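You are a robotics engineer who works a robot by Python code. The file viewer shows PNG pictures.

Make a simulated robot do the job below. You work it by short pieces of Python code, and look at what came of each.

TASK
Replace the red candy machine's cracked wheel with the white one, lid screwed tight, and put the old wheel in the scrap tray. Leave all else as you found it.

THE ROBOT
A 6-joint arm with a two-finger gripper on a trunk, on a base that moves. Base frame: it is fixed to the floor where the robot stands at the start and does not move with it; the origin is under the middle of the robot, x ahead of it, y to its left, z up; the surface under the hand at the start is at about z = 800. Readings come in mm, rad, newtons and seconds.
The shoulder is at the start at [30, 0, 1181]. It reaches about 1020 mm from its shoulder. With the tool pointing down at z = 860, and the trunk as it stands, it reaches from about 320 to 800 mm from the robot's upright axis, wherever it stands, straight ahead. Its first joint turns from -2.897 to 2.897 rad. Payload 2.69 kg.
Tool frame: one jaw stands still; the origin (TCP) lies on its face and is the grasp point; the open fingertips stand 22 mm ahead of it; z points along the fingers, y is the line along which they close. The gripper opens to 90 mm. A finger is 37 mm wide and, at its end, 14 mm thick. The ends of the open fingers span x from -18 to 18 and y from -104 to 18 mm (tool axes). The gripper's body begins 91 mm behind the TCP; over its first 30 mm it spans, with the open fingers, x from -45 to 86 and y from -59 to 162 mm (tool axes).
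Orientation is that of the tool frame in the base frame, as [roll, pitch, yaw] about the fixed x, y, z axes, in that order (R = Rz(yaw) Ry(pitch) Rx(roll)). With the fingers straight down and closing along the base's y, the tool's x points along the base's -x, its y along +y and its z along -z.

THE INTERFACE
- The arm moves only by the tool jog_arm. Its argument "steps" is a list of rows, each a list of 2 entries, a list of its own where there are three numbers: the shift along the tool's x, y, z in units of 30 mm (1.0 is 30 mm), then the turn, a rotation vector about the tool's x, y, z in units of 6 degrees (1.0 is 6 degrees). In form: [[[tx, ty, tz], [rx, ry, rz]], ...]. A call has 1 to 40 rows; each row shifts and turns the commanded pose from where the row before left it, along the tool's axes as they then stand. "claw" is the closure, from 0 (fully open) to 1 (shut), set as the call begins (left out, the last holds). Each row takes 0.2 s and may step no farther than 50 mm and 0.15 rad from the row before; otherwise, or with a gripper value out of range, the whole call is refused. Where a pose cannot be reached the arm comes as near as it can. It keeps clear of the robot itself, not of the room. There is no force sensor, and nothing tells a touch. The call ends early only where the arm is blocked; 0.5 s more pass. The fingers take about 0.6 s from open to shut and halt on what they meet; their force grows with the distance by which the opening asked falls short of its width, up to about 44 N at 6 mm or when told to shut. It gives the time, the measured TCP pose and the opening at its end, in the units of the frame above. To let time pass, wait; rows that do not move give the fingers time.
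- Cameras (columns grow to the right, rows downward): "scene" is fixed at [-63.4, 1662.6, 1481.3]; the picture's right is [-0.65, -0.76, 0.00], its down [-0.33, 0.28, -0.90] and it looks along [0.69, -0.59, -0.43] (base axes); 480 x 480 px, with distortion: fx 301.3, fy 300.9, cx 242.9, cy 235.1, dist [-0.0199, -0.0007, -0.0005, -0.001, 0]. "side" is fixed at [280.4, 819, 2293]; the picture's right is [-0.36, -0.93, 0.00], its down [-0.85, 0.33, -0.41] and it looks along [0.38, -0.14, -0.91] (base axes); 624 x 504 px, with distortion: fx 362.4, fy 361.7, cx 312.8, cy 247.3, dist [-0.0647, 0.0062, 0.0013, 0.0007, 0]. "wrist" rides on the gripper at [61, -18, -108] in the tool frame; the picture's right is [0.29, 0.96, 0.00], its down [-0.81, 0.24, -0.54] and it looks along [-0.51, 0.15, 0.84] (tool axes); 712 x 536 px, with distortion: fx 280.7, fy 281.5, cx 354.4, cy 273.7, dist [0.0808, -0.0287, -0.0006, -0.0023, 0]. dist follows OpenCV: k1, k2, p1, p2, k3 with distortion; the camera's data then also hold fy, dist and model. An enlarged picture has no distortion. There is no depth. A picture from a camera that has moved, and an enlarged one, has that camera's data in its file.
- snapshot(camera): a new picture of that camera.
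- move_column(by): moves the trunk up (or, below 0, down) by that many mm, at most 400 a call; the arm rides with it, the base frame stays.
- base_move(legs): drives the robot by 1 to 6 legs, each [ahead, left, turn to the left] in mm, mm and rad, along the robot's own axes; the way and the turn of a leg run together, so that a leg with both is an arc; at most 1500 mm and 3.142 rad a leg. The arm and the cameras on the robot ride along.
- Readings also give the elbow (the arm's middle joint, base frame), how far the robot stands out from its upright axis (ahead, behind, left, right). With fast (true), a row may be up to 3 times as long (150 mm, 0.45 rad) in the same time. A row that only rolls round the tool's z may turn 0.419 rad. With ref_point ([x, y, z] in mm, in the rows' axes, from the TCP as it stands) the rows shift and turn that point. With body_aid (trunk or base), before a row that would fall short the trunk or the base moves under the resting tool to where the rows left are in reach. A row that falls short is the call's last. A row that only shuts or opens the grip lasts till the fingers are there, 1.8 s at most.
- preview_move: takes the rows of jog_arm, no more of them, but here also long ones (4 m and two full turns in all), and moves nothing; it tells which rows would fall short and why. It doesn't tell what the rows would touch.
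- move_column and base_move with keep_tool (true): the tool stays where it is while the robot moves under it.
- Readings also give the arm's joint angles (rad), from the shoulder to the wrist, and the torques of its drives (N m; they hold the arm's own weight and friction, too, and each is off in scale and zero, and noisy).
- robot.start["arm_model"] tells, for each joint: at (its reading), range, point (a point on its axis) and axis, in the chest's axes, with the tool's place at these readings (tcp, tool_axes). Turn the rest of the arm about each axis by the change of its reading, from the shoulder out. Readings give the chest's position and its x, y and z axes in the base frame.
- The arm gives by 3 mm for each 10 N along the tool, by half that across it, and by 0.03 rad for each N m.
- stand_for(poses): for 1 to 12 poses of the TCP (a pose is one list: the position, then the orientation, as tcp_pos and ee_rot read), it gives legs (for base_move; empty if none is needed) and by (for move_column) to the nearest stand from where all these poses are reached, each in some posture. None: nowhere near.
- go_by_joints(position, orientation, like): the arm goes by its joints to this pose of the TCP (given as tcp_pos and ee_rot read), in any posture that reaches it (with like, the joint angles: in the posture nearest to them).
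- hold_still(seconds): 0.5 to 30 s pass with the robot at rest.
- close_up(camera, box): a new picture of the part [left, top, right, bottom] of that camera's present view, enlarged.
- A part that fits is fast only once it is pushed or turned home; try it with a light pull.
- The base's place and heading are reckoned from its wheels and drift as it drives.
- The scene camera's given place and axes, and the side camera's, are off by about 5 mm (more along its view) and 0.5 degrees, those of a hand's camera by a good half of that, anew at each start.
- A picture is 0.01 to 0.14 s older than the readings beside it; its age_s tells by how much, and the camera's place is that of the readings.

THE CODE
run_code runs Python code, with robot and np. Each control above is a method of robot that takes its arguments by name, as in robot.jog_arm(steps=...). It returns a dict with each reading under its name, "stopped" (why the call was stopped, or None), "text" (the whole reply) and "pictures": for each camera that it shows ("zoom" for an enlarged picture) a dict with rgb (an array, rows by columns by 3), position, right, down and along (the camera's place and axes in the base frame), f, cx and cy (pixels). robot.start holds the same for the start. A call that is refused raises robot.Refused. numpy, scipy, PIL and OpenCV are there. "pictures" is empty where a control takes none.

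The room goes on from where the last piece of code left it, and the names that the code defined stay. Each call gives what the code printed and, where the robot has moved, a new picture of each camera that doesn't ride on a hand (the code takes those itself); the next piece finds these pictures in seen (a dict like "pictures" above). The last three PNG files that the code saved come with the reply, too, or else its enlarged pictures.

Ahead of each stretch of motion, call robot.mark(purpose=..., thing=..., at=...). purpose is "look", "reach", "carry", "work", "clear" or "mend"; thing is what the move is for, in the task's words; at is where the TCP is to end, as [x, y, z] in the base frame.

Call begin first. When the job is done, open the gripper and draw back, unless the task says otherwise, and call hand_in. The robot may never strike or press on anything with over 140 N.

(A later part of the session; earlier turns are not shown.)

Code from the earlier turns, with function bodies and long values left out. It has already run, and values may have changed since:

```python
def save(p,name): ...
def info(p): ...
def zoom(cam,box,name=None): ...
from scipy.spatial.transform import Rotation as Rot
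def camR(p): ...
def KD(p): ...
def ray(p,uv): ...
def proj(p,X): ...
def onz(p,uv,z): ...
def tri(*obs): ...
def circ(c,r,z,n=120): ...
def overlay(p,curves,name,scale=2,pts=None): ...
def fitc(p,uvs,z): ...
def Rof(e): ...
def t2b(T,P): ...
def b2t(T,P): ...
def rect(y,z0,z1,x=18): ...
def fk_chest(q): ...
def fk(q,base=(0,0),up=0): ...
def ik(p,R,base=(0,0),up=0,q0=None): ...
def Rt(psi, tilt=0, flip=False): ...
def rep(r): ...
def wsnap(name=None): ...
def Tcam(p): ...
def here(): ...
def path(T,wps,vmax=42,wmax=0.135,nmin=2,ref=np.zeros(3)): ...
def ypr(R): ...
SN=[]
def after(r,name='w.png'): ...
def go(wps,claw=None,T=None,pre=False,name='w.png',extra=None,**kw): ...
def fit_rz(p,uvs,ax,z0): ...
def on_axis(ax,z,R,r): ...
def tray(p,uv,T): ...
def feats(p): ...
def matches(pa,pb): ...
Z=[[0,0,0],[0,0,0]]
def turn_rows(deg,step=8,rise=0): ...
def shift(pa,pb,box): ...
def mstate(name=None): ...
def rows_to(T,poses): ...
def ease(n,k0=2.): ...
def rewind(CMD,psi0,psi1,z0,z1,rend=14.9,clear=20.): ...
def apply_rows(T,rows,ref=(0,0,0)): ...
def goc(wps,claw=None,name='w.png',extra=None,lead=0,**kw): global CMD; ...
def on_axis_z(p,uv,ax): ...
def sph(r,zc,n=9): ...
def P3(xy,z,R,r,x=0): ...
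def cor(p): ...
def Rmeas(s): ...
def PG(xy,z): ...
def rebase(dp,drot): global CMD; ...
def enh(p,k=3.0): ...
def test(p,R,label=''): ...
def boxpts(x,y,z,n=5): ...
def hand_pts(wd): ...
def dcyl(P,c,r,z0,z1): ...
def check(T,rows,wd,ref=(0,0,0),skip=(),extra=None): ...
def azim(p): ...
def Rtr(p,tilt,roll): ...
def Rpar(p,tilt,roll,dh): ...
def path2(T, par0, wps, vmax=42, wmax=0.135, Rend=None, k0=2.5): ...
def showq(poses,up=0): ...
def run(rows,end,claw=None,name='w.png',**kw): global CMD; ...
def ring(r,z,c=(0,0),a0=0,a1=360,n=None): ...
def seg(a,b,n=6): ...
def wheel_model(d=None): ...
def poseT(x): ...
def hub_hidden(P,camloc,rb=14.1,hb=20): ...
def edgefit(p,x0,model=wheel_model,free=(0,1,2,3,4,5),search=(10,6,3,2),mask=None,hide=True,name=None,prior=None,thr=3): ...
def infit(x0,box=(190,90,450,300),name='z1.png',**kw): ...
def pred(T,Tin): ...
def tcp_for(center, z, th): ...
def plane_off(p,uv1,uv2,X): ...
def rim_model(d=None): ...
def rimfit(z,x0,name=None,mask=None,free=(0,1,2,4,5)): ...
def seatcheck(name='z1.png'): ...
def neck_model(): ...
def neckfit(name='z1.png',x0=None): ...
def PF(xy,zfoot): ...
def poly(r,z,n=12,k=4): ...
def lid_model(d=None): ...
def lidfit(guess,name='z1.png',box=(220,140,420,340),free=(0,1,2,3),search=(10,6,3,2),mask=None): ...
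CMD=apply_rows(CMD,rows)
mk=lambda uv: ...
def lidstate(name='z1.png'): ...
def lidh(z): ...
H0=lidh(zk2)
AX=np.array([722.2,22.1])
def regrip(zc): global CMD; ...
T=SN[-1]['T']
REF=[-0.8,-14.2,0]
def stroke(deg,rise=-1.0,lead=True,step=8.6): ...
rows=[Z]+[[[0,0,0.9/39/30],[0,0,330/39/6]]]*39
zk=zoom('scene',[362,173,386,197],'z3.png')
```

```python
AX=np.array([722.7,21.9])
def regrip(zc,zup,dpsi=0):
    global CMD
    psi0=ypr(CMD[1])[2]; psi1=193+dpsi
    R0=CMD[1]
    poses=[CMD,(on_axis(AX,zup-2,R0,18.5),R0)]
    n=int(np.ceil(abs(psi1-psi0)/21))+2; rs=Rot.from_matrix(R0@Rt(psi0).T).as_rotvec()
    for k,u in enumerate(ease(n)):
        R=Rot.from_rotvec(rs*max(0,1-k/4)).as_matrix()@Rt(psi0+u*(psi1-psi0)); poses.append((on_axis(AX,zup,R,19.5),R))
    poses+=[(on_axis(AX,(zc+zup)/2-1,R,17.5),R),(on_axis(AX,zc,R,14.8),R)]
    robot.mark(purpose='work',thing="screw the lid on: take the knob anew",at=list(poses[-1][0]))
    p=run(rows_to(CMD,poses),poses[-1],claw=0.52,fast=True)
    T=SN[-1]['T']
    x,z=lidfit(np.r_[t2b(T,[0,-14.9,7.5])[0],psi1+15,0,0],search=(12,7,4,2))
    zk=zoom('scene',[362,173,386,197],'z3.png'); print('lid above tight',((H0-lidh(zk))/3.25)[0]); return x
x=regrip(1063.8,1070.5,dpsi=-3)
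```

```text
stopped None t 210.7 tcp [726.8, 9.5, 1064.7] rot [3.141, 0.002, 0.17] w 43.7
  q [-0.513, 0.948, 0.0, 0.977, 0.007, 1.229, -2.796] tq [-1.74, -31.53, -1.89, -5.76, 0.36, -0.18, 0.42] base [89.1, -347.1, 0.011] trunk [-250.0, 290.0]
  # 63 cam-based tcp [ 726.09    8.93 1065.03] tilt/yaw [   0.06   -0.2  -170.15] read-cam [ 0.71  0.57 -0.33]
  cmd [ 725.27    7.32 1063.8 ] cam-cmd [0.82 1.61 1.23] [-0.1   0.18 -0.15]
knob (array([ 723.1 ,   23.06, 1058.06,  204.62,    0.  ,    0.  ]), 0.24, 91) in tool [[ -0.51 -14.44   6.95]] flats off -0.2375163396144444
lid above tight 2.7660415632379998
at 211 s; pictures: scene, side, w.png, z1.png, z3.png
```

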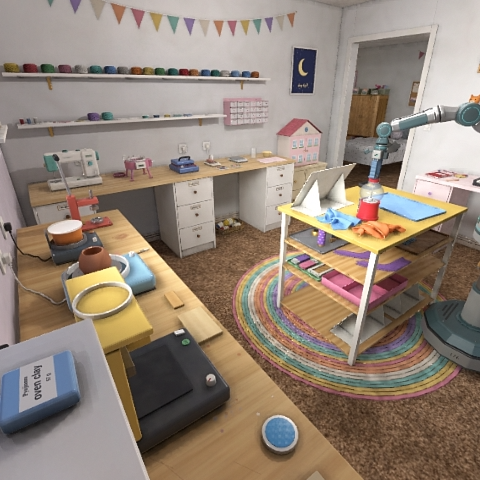

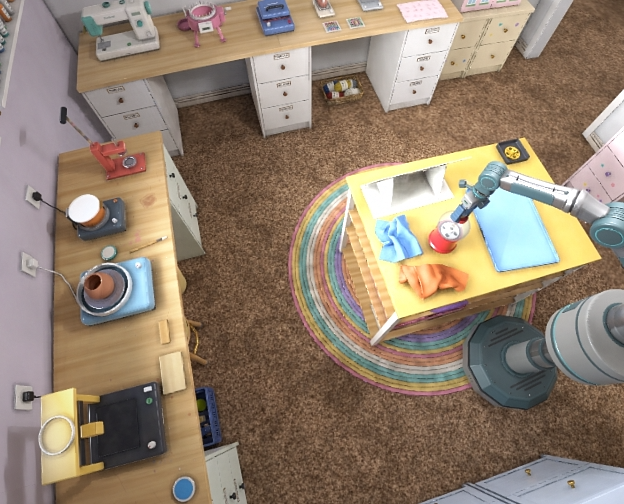

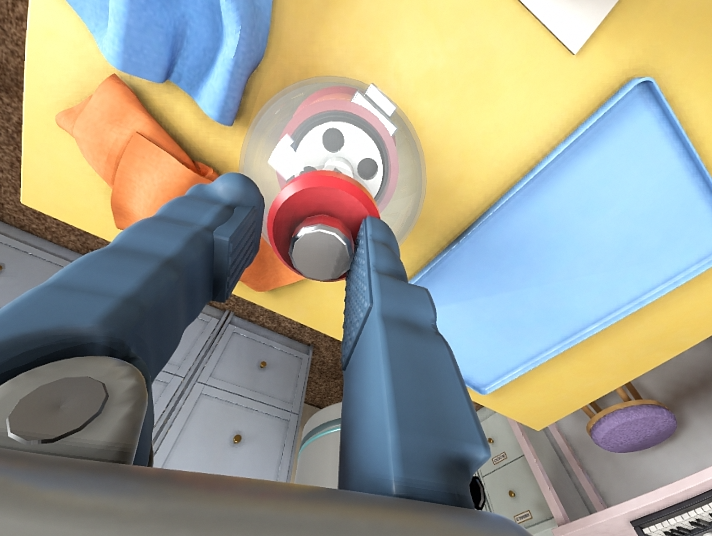

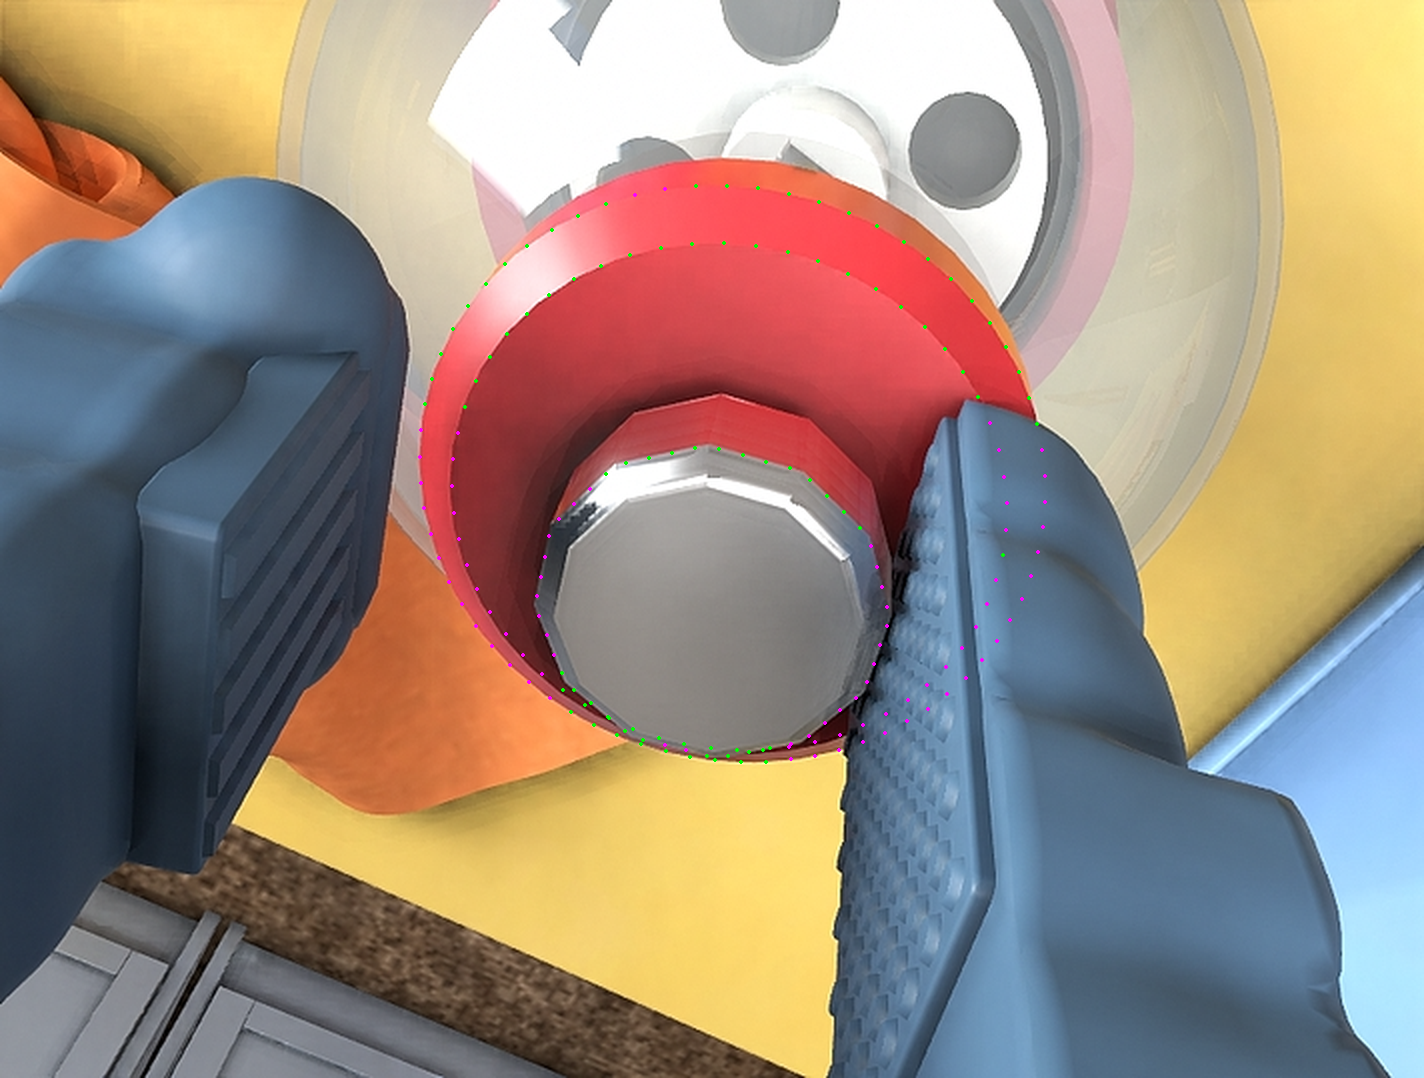

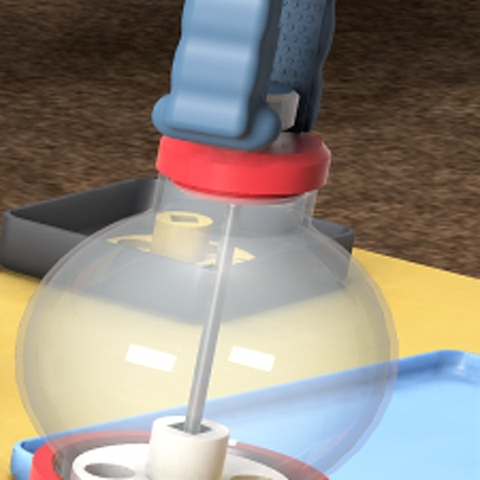

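```python
REF=[-0.2,-14.3,0]
def stroke(deg,drop=0.9,lead=True,n=None):
    n=n or int(np.ceil(deg/8.5))
    robot.mark(purpose='work',thing="screw the lid tight",at=list(P3(AX,CMD[0][2],Rt(ypr(CMD[1])[2]-deg),14.5)))
    rows=([Z] if lead else [])+[[[0,0,drop/n/30],[0,0,deg/n/6]]]*n
    p=run(rows,apply_rows(CMD,rows,REF),ref_point=REF,claw=1.0)
    ls=lidstate(); zk=zoom('scene',[362,173,386,197],'z3.png'); mstate(); print('lid above tight',((H0-lidh(zk))/3.25)[0]); return ls
ls=stroke(327)
```

```text
stopped None t 219.7 tcp [734.0, 13.0, 1063.0] rot [3.137, 0.001, 0.748] w 28.2
  q [-0.513, 0.976, 0.0, 0.927, 0.005, 1.25, 2.911] tq [0.35, -34.75, -1.83, -7.14, 0.16, -0.49, 0.37] base [89.1, -347.1, 0.011] trunk [-250.0, 290.0]
  # 64 cam-based tcp [ 732.57   11.81 1063.67] tilt/yaw [   0.11   -0.12 -137.31] read-cam [ 1.43  1.19 -0.67]
  cmd [ 732.49   11.05 1062.9 ] cam-cmd [0.08 0.76 0.77] [-0.16  0.02 -0.31]
knob (array([ 722.66,   21.64, 1056.77, -123.81,    0.  ,    0.  ]), 0.22, 82) in tool [[ -0.61 -13.96   6.87]] flats off -1.5028030563037476
rim (array([723.17,  22.01, 907.8 ,   0.  ,   0.  ,   0.  ]), 0.45, 124) wheel (array([723.59,  21.46, 907.54,  34.13,   0.  ,   0.  ]), 0.45, 109) knob - rim [ -0.52  -0.37 148.96]
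{'footL': ((-0.02), (0.16)), 'footR': ((-0.06), (-0.24)), 'coin': ((-0.63), (0.79)), 'wheel': ((0.29), (-0.36)), 'lidR': ((0.95), (-3.81)), 'lidL': ((0.03), (-0.5)), 'globeR': ((-0.5), (0.09)), 'tray': ((-0.26), (-0.09))}
lid above tight 1.8798532018147485
at 220 s; pictures: scene, side, w.png, z1.png, z3.png
```

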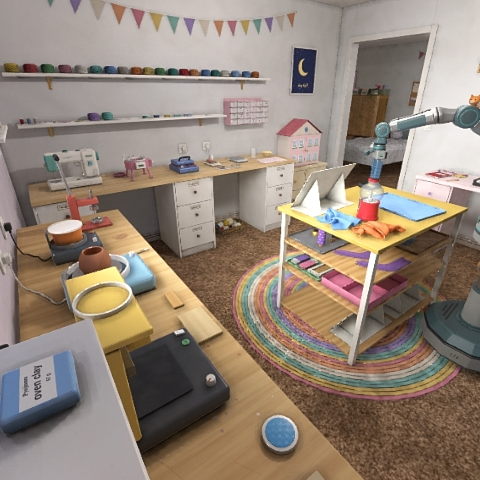

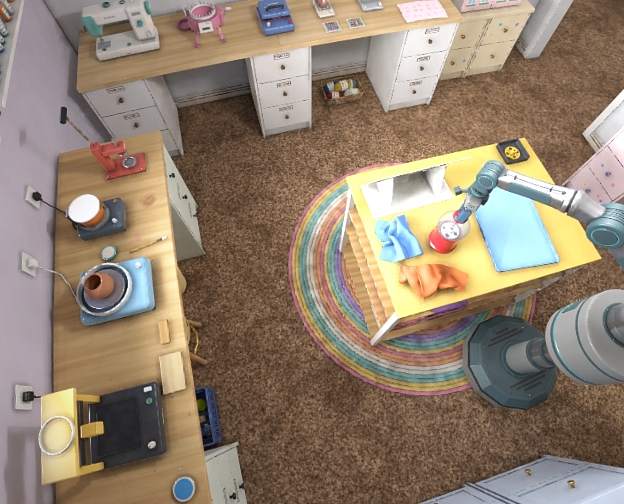

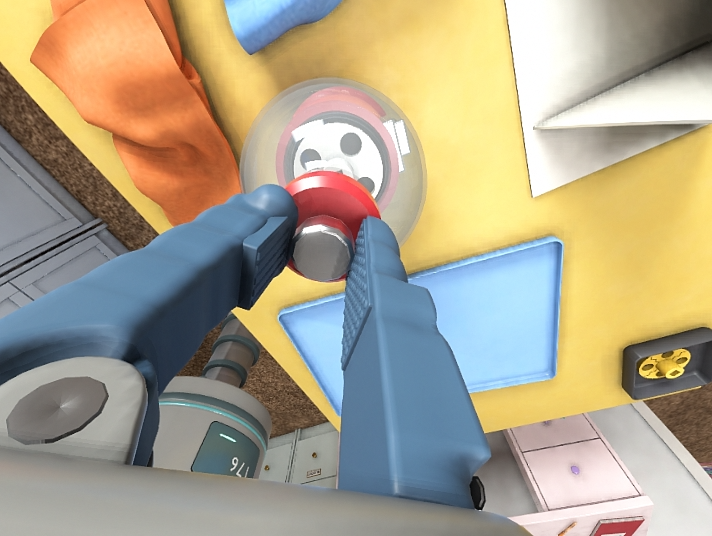

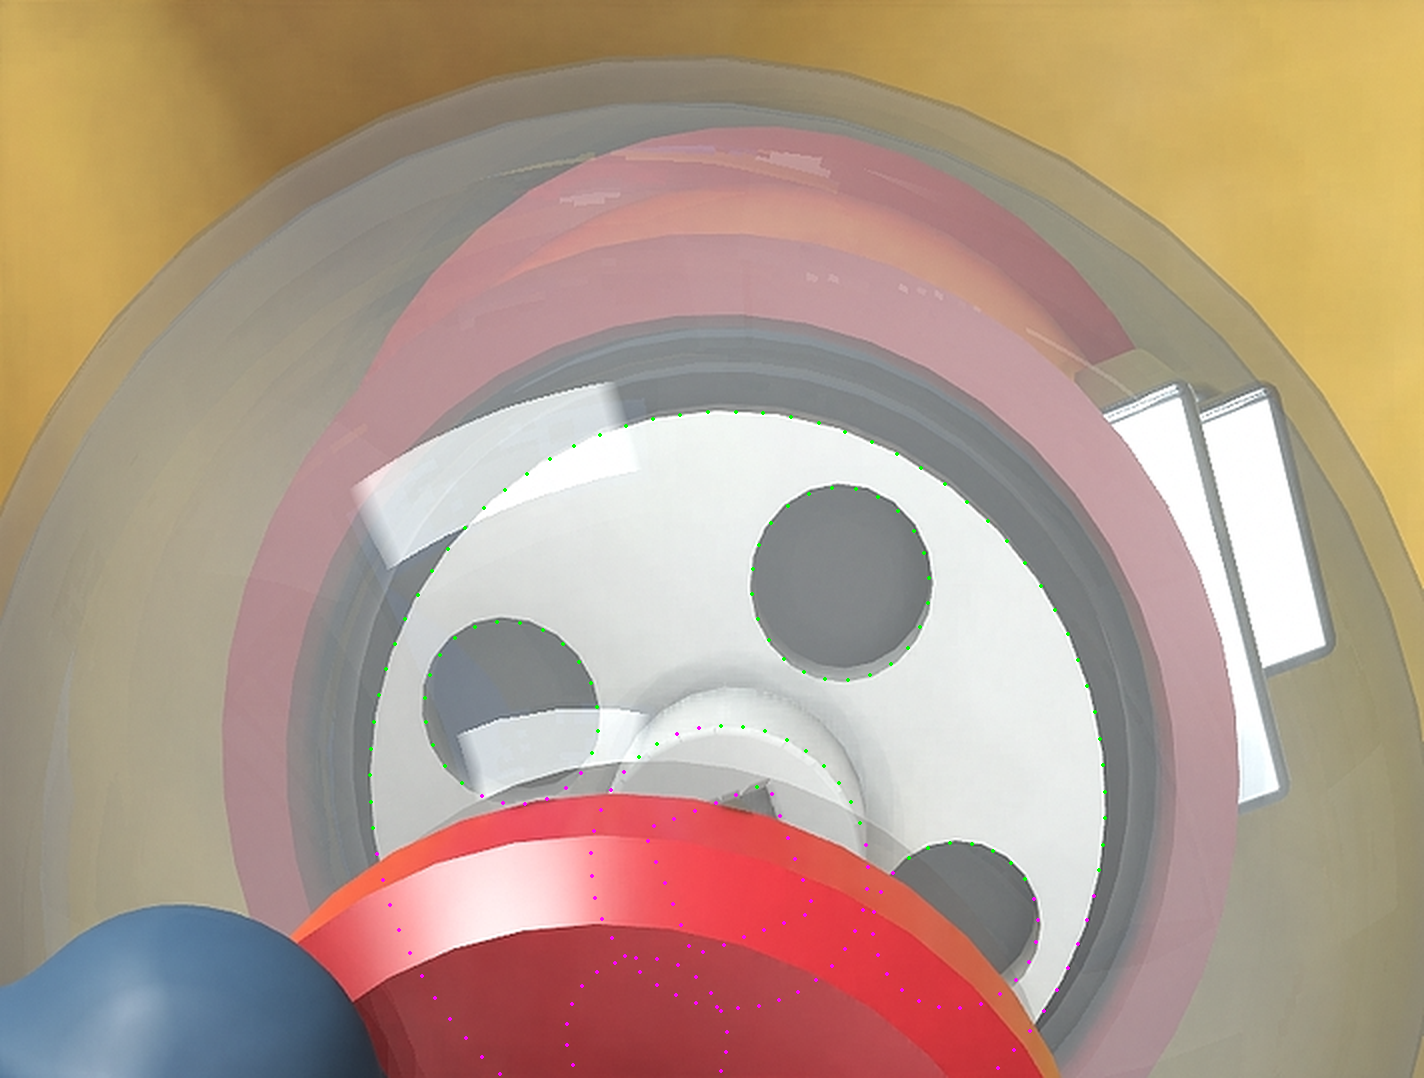

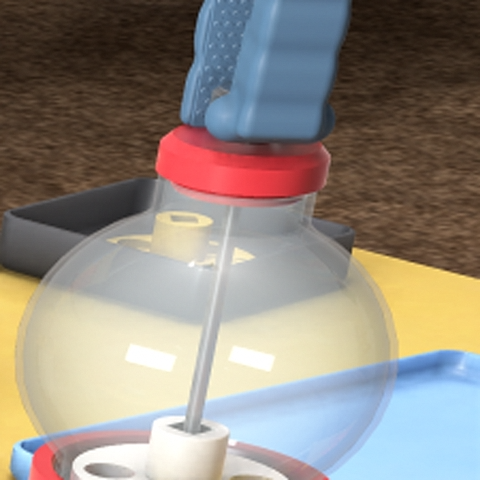

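```python
import inspect
x=regrip(1063.0,1069.5,dpsi=0)
```

```text
stopped None t 224.7 tcp [726.7, 9.3, 1064.5] rot [3.139, 0.0, 0.229] w 43.6
  q [-0.515, 0.948, 0.0, 0.979, 0.005, 1.227, -2.852] tq [-3.35, -31.95, -1.86, -6.56, 0.55, -0.07, 0.46] base [89.1, -347.1, 0.011] trunk [-250.0, 290.0]
  # 65 cam-based tcp [ 724.99    8.   1063.77] tilt/yaw [   0.12   -0.03 -166.81] read-cam [1.71 1.3  0.73]
  cmd [ 726.03    7.48 1063.  ] cam-cmd [-1.04  0.52  0.77] [-0.12  0.    0.19]
knob (array([ 722.12,   22.3 , 1056.1 ,  207.64,    0.  ,    0.  ]), 0.25, 93) in tool [[  0.48 -14.59   7.64]] flats off -0.549853489927159
lid above tight 1.8673311976382365
at 225 s; pictures: scene, side, w.png, z1.png, z3.png
```

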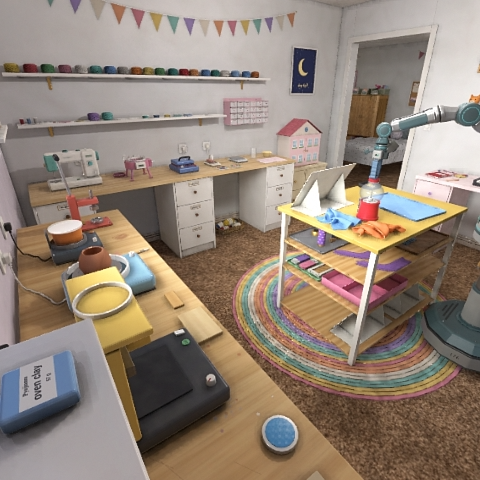

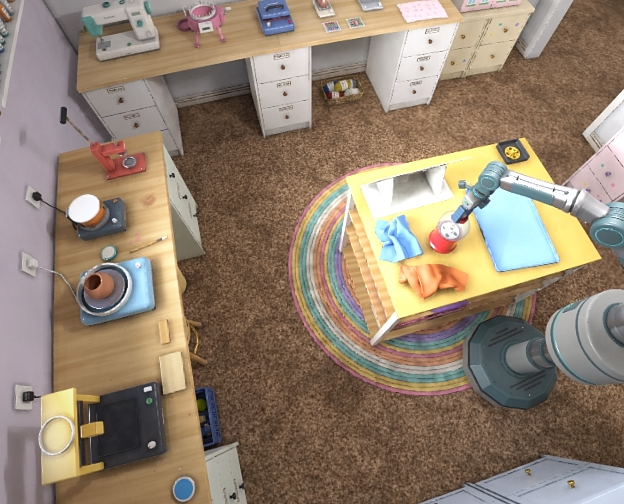

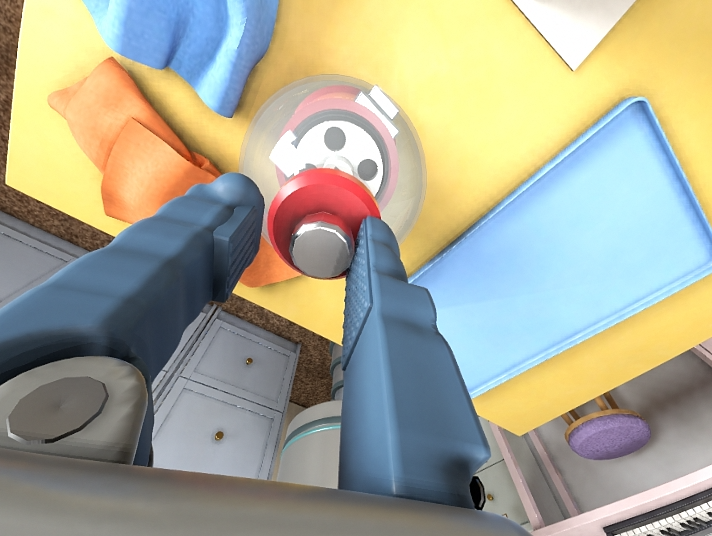

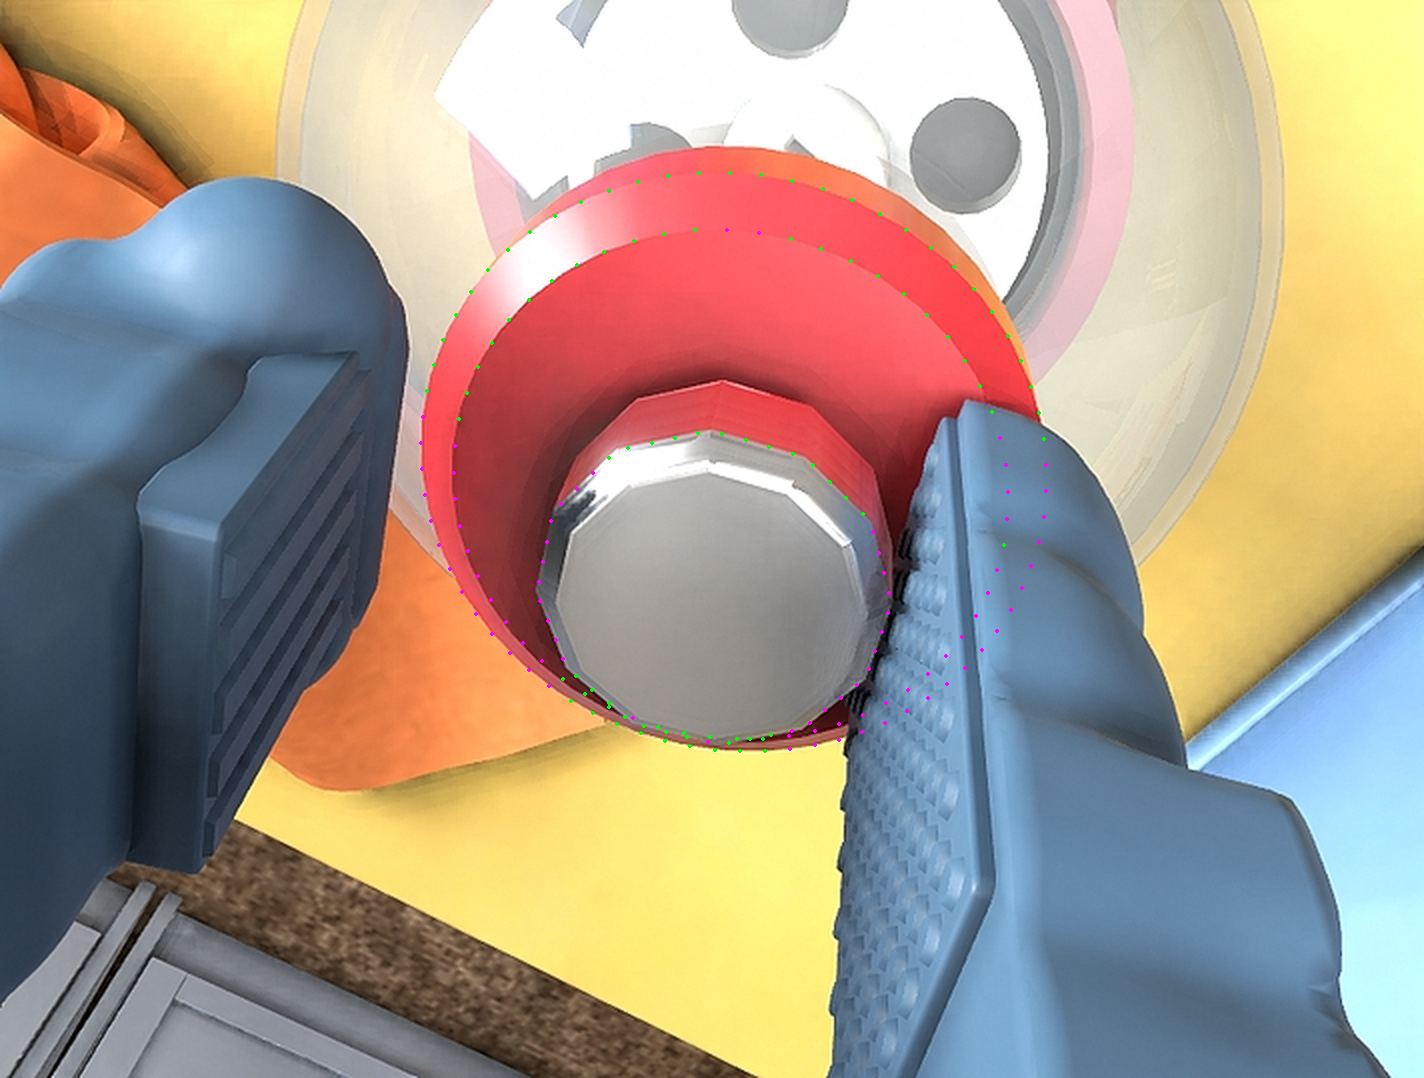

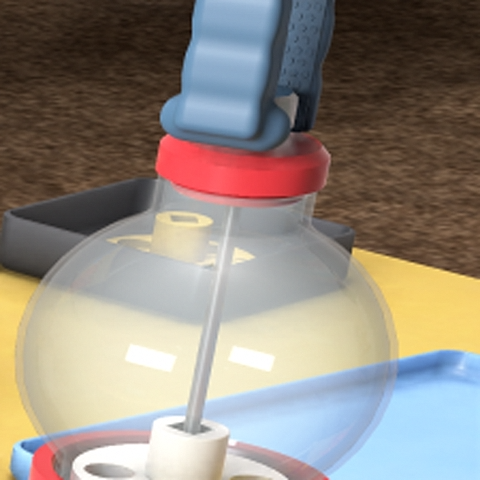

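```python
ls=stroke(330)
```

```text
stopped None t 233.5 tcp [732.4, 12.3, 1064.0] rot [3.14, -0.003, 0.754] w 28.6
  q [-0.513, 0.97, 0.0, 0.935, 0.007, 1.244, 2.904] tq [-1.72, -35.09, -1.94, -8.01, 0.26, -0.16, 0.35] base [89.1, -347.1, 0.011] trunk [-250.0, 290.0]
  # 66 cam-based tcp [ 732.54   10.91 1062.32] tilt/yaw [   0.13   -0.08 -136.72] read-cam [-0.14  1.39  1.68]
  cmd [ 732.52   11.05 1062.1 ] cam-cmd [ 0.02 -0.14  0.22] [-0.15 -0.04  0.28]
knob (array([ 723.27,   21.31, 1055.05, -122.88,    0.  ,    0.  ]), 0.27, 86) in tool [[  0.4  -13.94   7.24]] flats off -1.1604307541566925
rim (array([723.8 ,  21.4 , 906.86,   0.  ,   0.  ,   0.  ]), 0.49, 125) wheel (array([724.18,  20.85, 906.4 ,  34.17,   0.  ,   0.  ]), 0.29, 105) knob - rim [ -0.53  -0.09 148.2 ]
{'footL': ((-0.02), (0.12)), 'footR': ((-0.12), (-0.16)), 'coin': ((-0.71), (0.76)), 'wheel': ((0.24), (-0.3)), 'lidR': ((0.66), (-2.5)), 'lidL': ((0.17), (-0.75)), 'globeR': ((-0.63), (0.1)), 'tray': ((-0.26), (-0.1))}
lid above tight 1.221717934248825
at 234 s; pictures: scene, side, w.png, z1.png, z3.png
```

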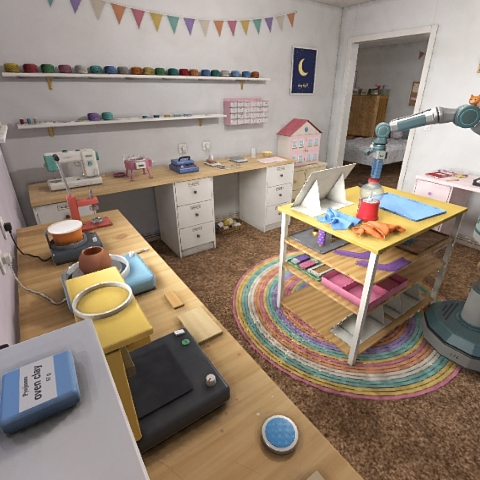

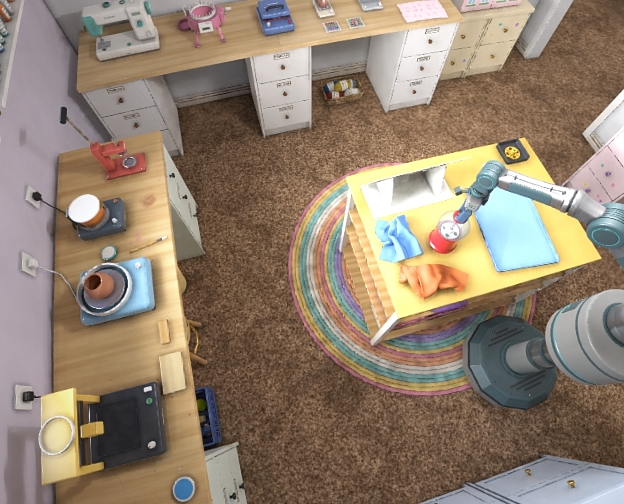

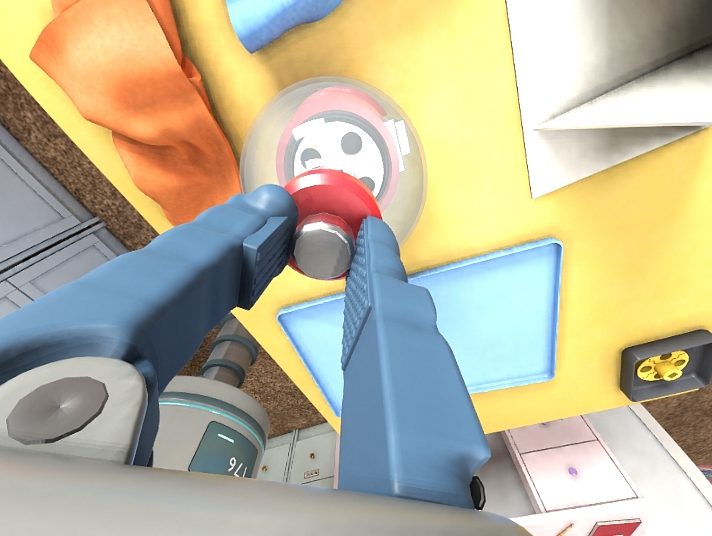

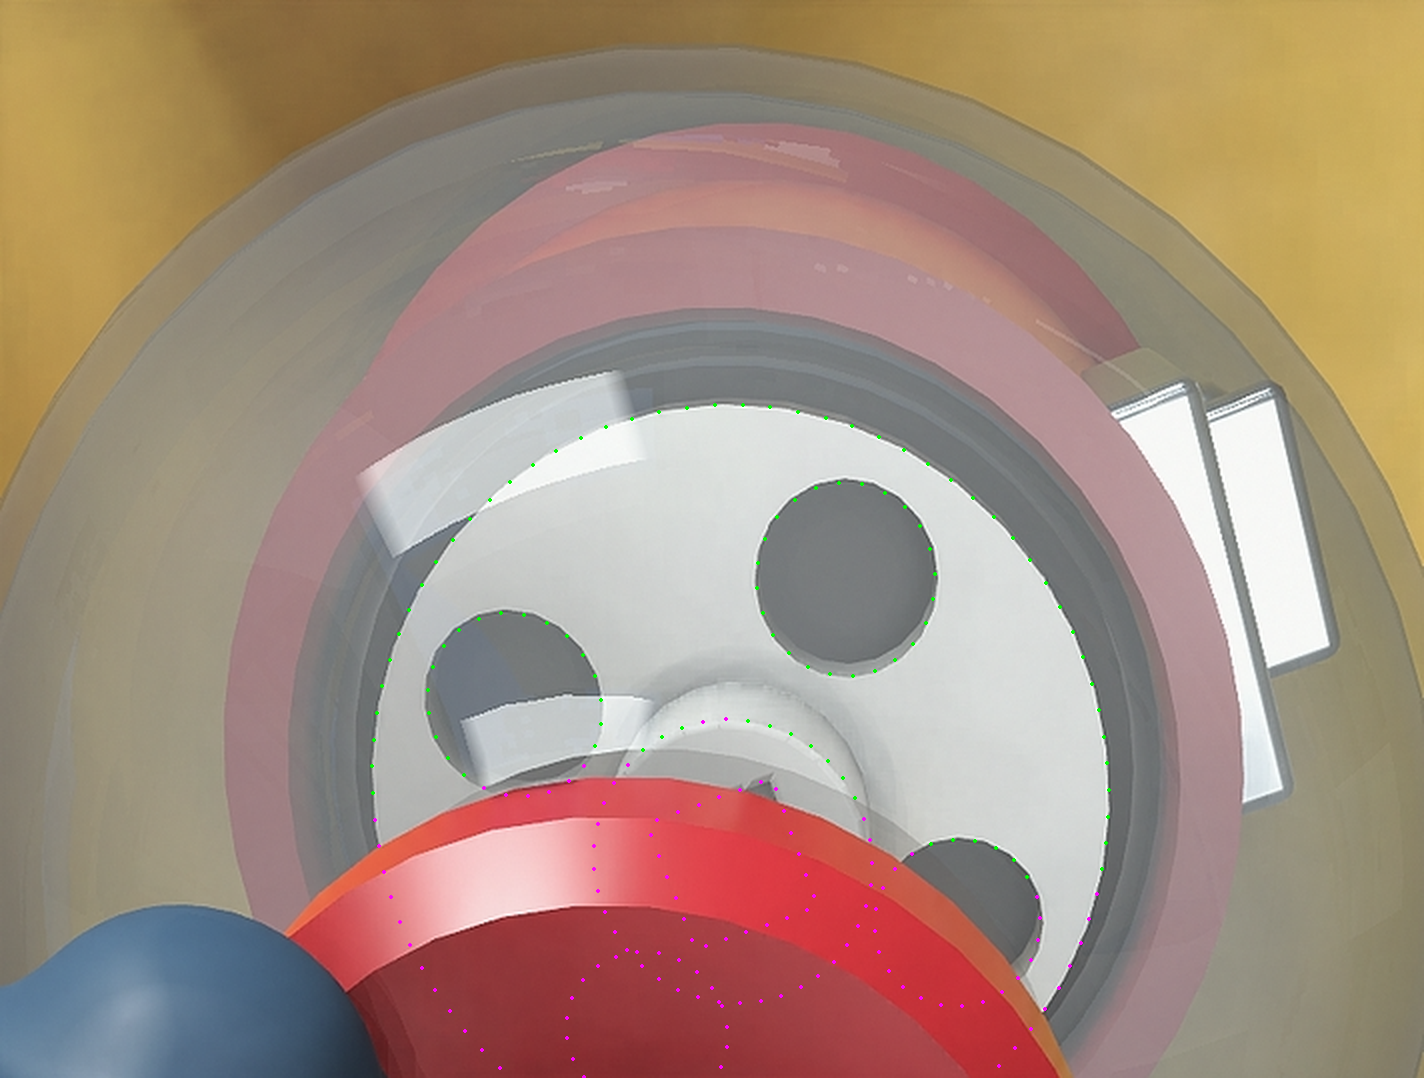

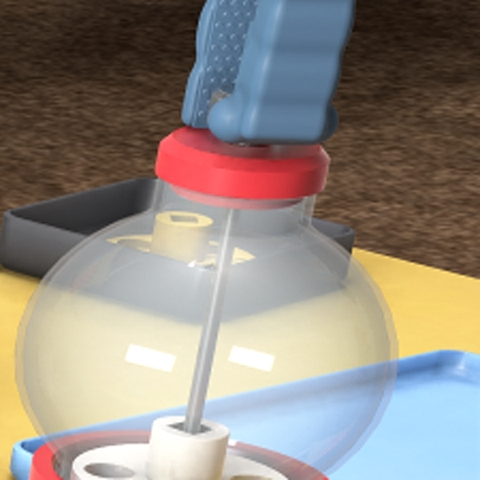

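```python
x=regrip(1062.1,1068.6,dpsi=-0.8)
T=SN[-1]['T']; kin=T[1].T@(x[:3]-T[0]); print(kin)
if abs(kin[0])<2 and -16<kin[1]<-13.5 and 6.8<kin[2]<9:
    ls=stroke(330,drop=0.75)
```

```text
stopped None t 238.6 tcp [725.0, 9.0, 1063.6] rot [3.141, 0.005, 0.214] w 43.7
  q [-0.513, 0.949, 0.0, 0.974, 0.01, 1.234, -2.841] tq [-2.83, -32.7, -1.97, -6.68, 0.49, -0.1, 0.43] base [89.1, -347.1, 0.011] trunk [-250.0, 290.0]
  # 67 cam-based tcp [ 726.44    7.89 1064.06] tilt/yaw [  -0.01   -0.43 -167.64] read-cam [-1.44  1.11 -0.46]
  cmd [ 725.83    7.43 1062.1 ] cam-cmd [0.61 0.46 1.96] [-0.08  0.43  0.16]
knob (array([ 723.79,   22.23, 1056.1 ,  207.66,    0.  ,    0.  ]), 0.19, 95) in tool [[  0.55 -14.56   7.96]] flats off 0.2978750183873444
lid above tight 1.217196990131251
[  0.55 -14.56   7.96]
stopped None t 247.6 tcp [732.1, 11.3, 1061.4] rot [3.138, 0.0, 0.74] w 28.1
  q [-0.515, 0.972, 0.0, 0.934, 0.005, 1.246, 2.92] tq [-1.61, -36.92, -1.91, -9.08, 0.37, -0.45, 0.52] base [89.1, -347.1, 0.011] trunk [-250.0, 290.0]
  # 68 cam-based tcp [ 732.73   10.45 1061.86] tilt/yaw [   0.16   -0.1  -137.45] read-cam [-0.63  0.85 -0.46]
  cmd [ 732.36   10.91 1061.35] cam-cmd [ 0.36 -0.46  0.51] [-0.19 -0.03  0.35]
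knob (array([ 723.43,   20.83, 1053.85, -122.8 ,    0.  ,    0.  ]), 0.26, 86) in tool [[  0.18 -13.96   7.98]] flats off -0.34965292643300927
rim (array([723.99,  21.22, 906.71,   0.  ,   0.  ,   0.  ]), 0.48, 127) wheel (array([724.4 ,  20.68, 906.4 ,  34.27,   0.  ,   0.  ]), 0.47, 106) knob - rim [ -0.56  -0.39 147.14]
{'footL': ((-0.05), (0.12)), 'footR': ((-0.18), (-0.2)), 'coin': ((-0.75), (0.74)), 'wheel': ((0.21), (-0.31)), 'lidR': ((0.13), (-0.42)), 'lidL': ((0.0), (-0.21)), 'globeR': ((-0.67), (0.1)), 'tray': ((-0.28), (-0.1))}
lid above tight 0.33734211797071534
at 248 s; pictures: scene, side, w.png, z1.png, z3.png
```

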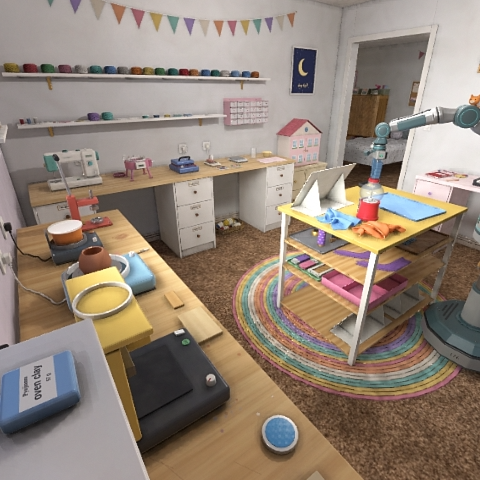

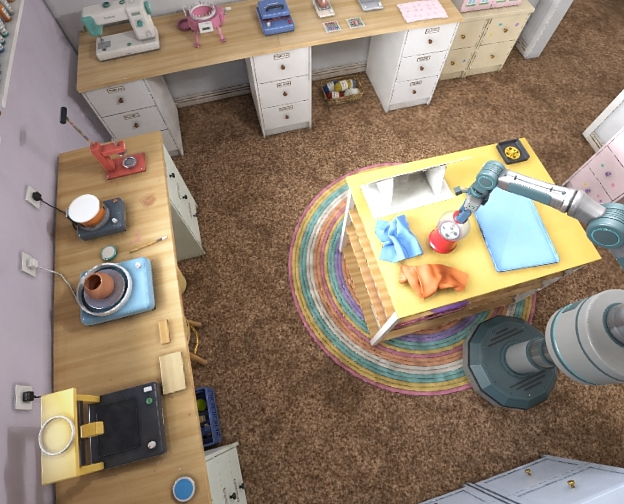

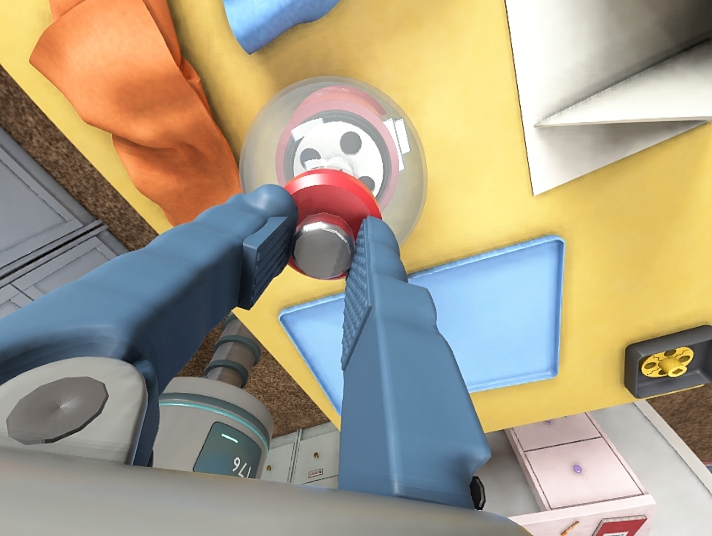

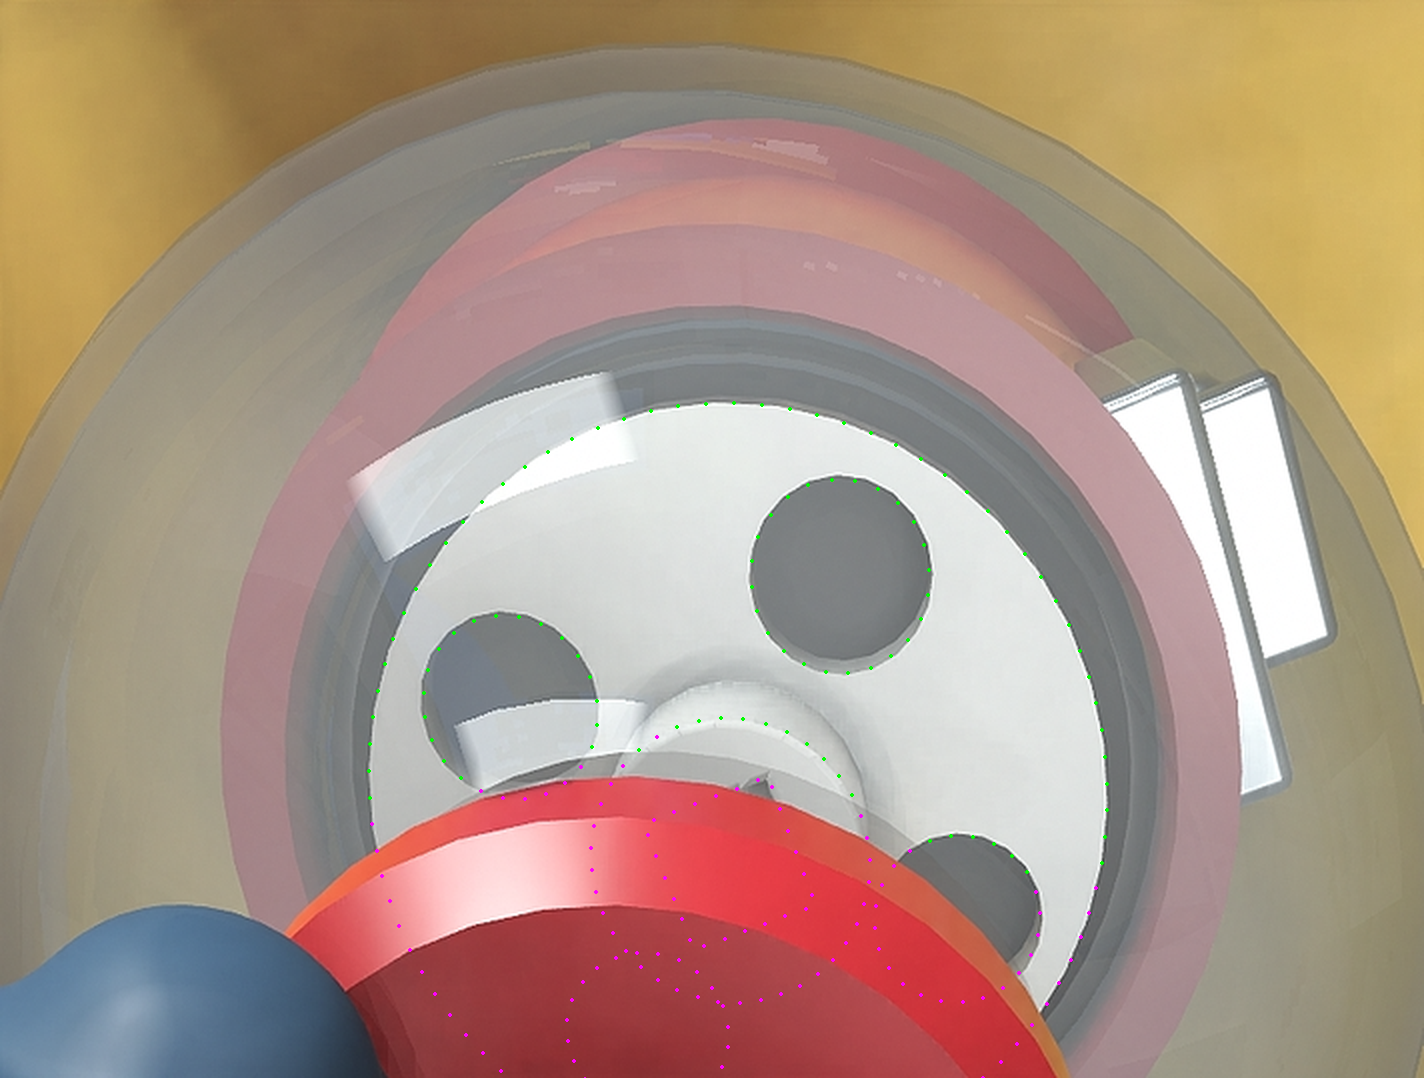

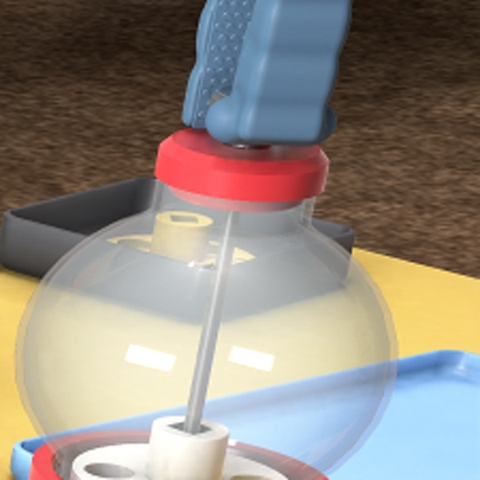

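```python
x=regrip(1061.0,1067.5,dpsi=-0.8)
T=SN[-1]['T']; kin=T[1].T@(x[:3]-T[0]); print(kin)
if abs(kin[0])<2 and -16<kin[1]<-13.5 and 6.8<kin[2]<9.5:
    ls=stroke(60,drop=0.15)
```

```text
stopped None t 253.2 tcp [726.0, 7.7, 1064.3] rot [3.135, 0.004, 0.213] w 43.5
  q [-0.515, 0.948, 0.0, 0.979, 0.005, 1.23, -2.836] tq [-1.9, -33.26, -1.89, -5.99, 0.29, 0.13, 0.45] base [89.1, -347.1, 0.011] trunk [-250.0, 290.0]
  # 69 cam-based tcp [ 725.39    7.93 1063.32] tilt/yaw [   0.22   -0.14 -167.79] read-cam [ 0.61 -0.23  0.98]
  cmd [ 725.83    7.43 1061.  ] cam-cmd [-0.44  0.5   2.32] [-0.24  0.09  0.01]
knob (array([ 723.06,   22.2 , 1054.08,  202.18,    0.  ,    0.  ]), 0.27, 94) in tool [[  0.76 -14.47   9.18]] flats off -5.0274352578794606
lid above tight 0.33574061195919025
[  0.76 -14.47   9.18]
stopped None t 256.0 tcp [711.1, 13.2, 1064.0] rot [3.136, 0.0, -0.829] w 28.6
  q [-0.529, 0.916, 0.0, 1.035, 0.009, 1.206, -1.78] tq [0.85, -30.3, -1.75, -5.26, -0.58, 0.29, 0.51] base [89.2, -347.1, 0.011] trunk [-250.0, 290.0]
  # 70 cam-based tcp [ 710.84   13.71 1064.57] tilt/yaw [  0.37  -0.14 132.49] read-cam [ 0.26 -0.51 -0.57]
  cmd [ 712.15   11.62 1060.85] cam-cmd [-1.31  2.1   3.72] [-0.15  0.37  0.29]
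knob (array([ 725.01,   19.34, 1064.89,  117.16,    0.  ,    0.  ]), 0.5, 34) in tool [[  5.42 -14.25  -0.43]] flats off -0.3333334704481672
rim (array([721.82,  21.7 , 906.86,   0.  ,   0.  ,   0.  ]), 0.31, 127) wheel (array([722.19,  21.09, 906.33,  34.03,   0.  ,   0.  ]), 0.31, 91) knob - rim [  3.18  -2.35 158.04]
{'footL': ((-0.08), (0.12)), 'footR': ((0.12), (-0.09)), 'coin': ((-0.72), (0.74)), 'wheel': ((0.2), (-0.33)), 'lidR': ((0.12), (-0.02)), 'lidL': ((-0.24), (0.1)), 'globeR': ((-0.48), (0.04)), 'tray': ((-0.26), (-0.09))}
lid above tight 0.3083678671658058
at 256 s; pictures: scene, side, w.png, z1.png, z3.png
```

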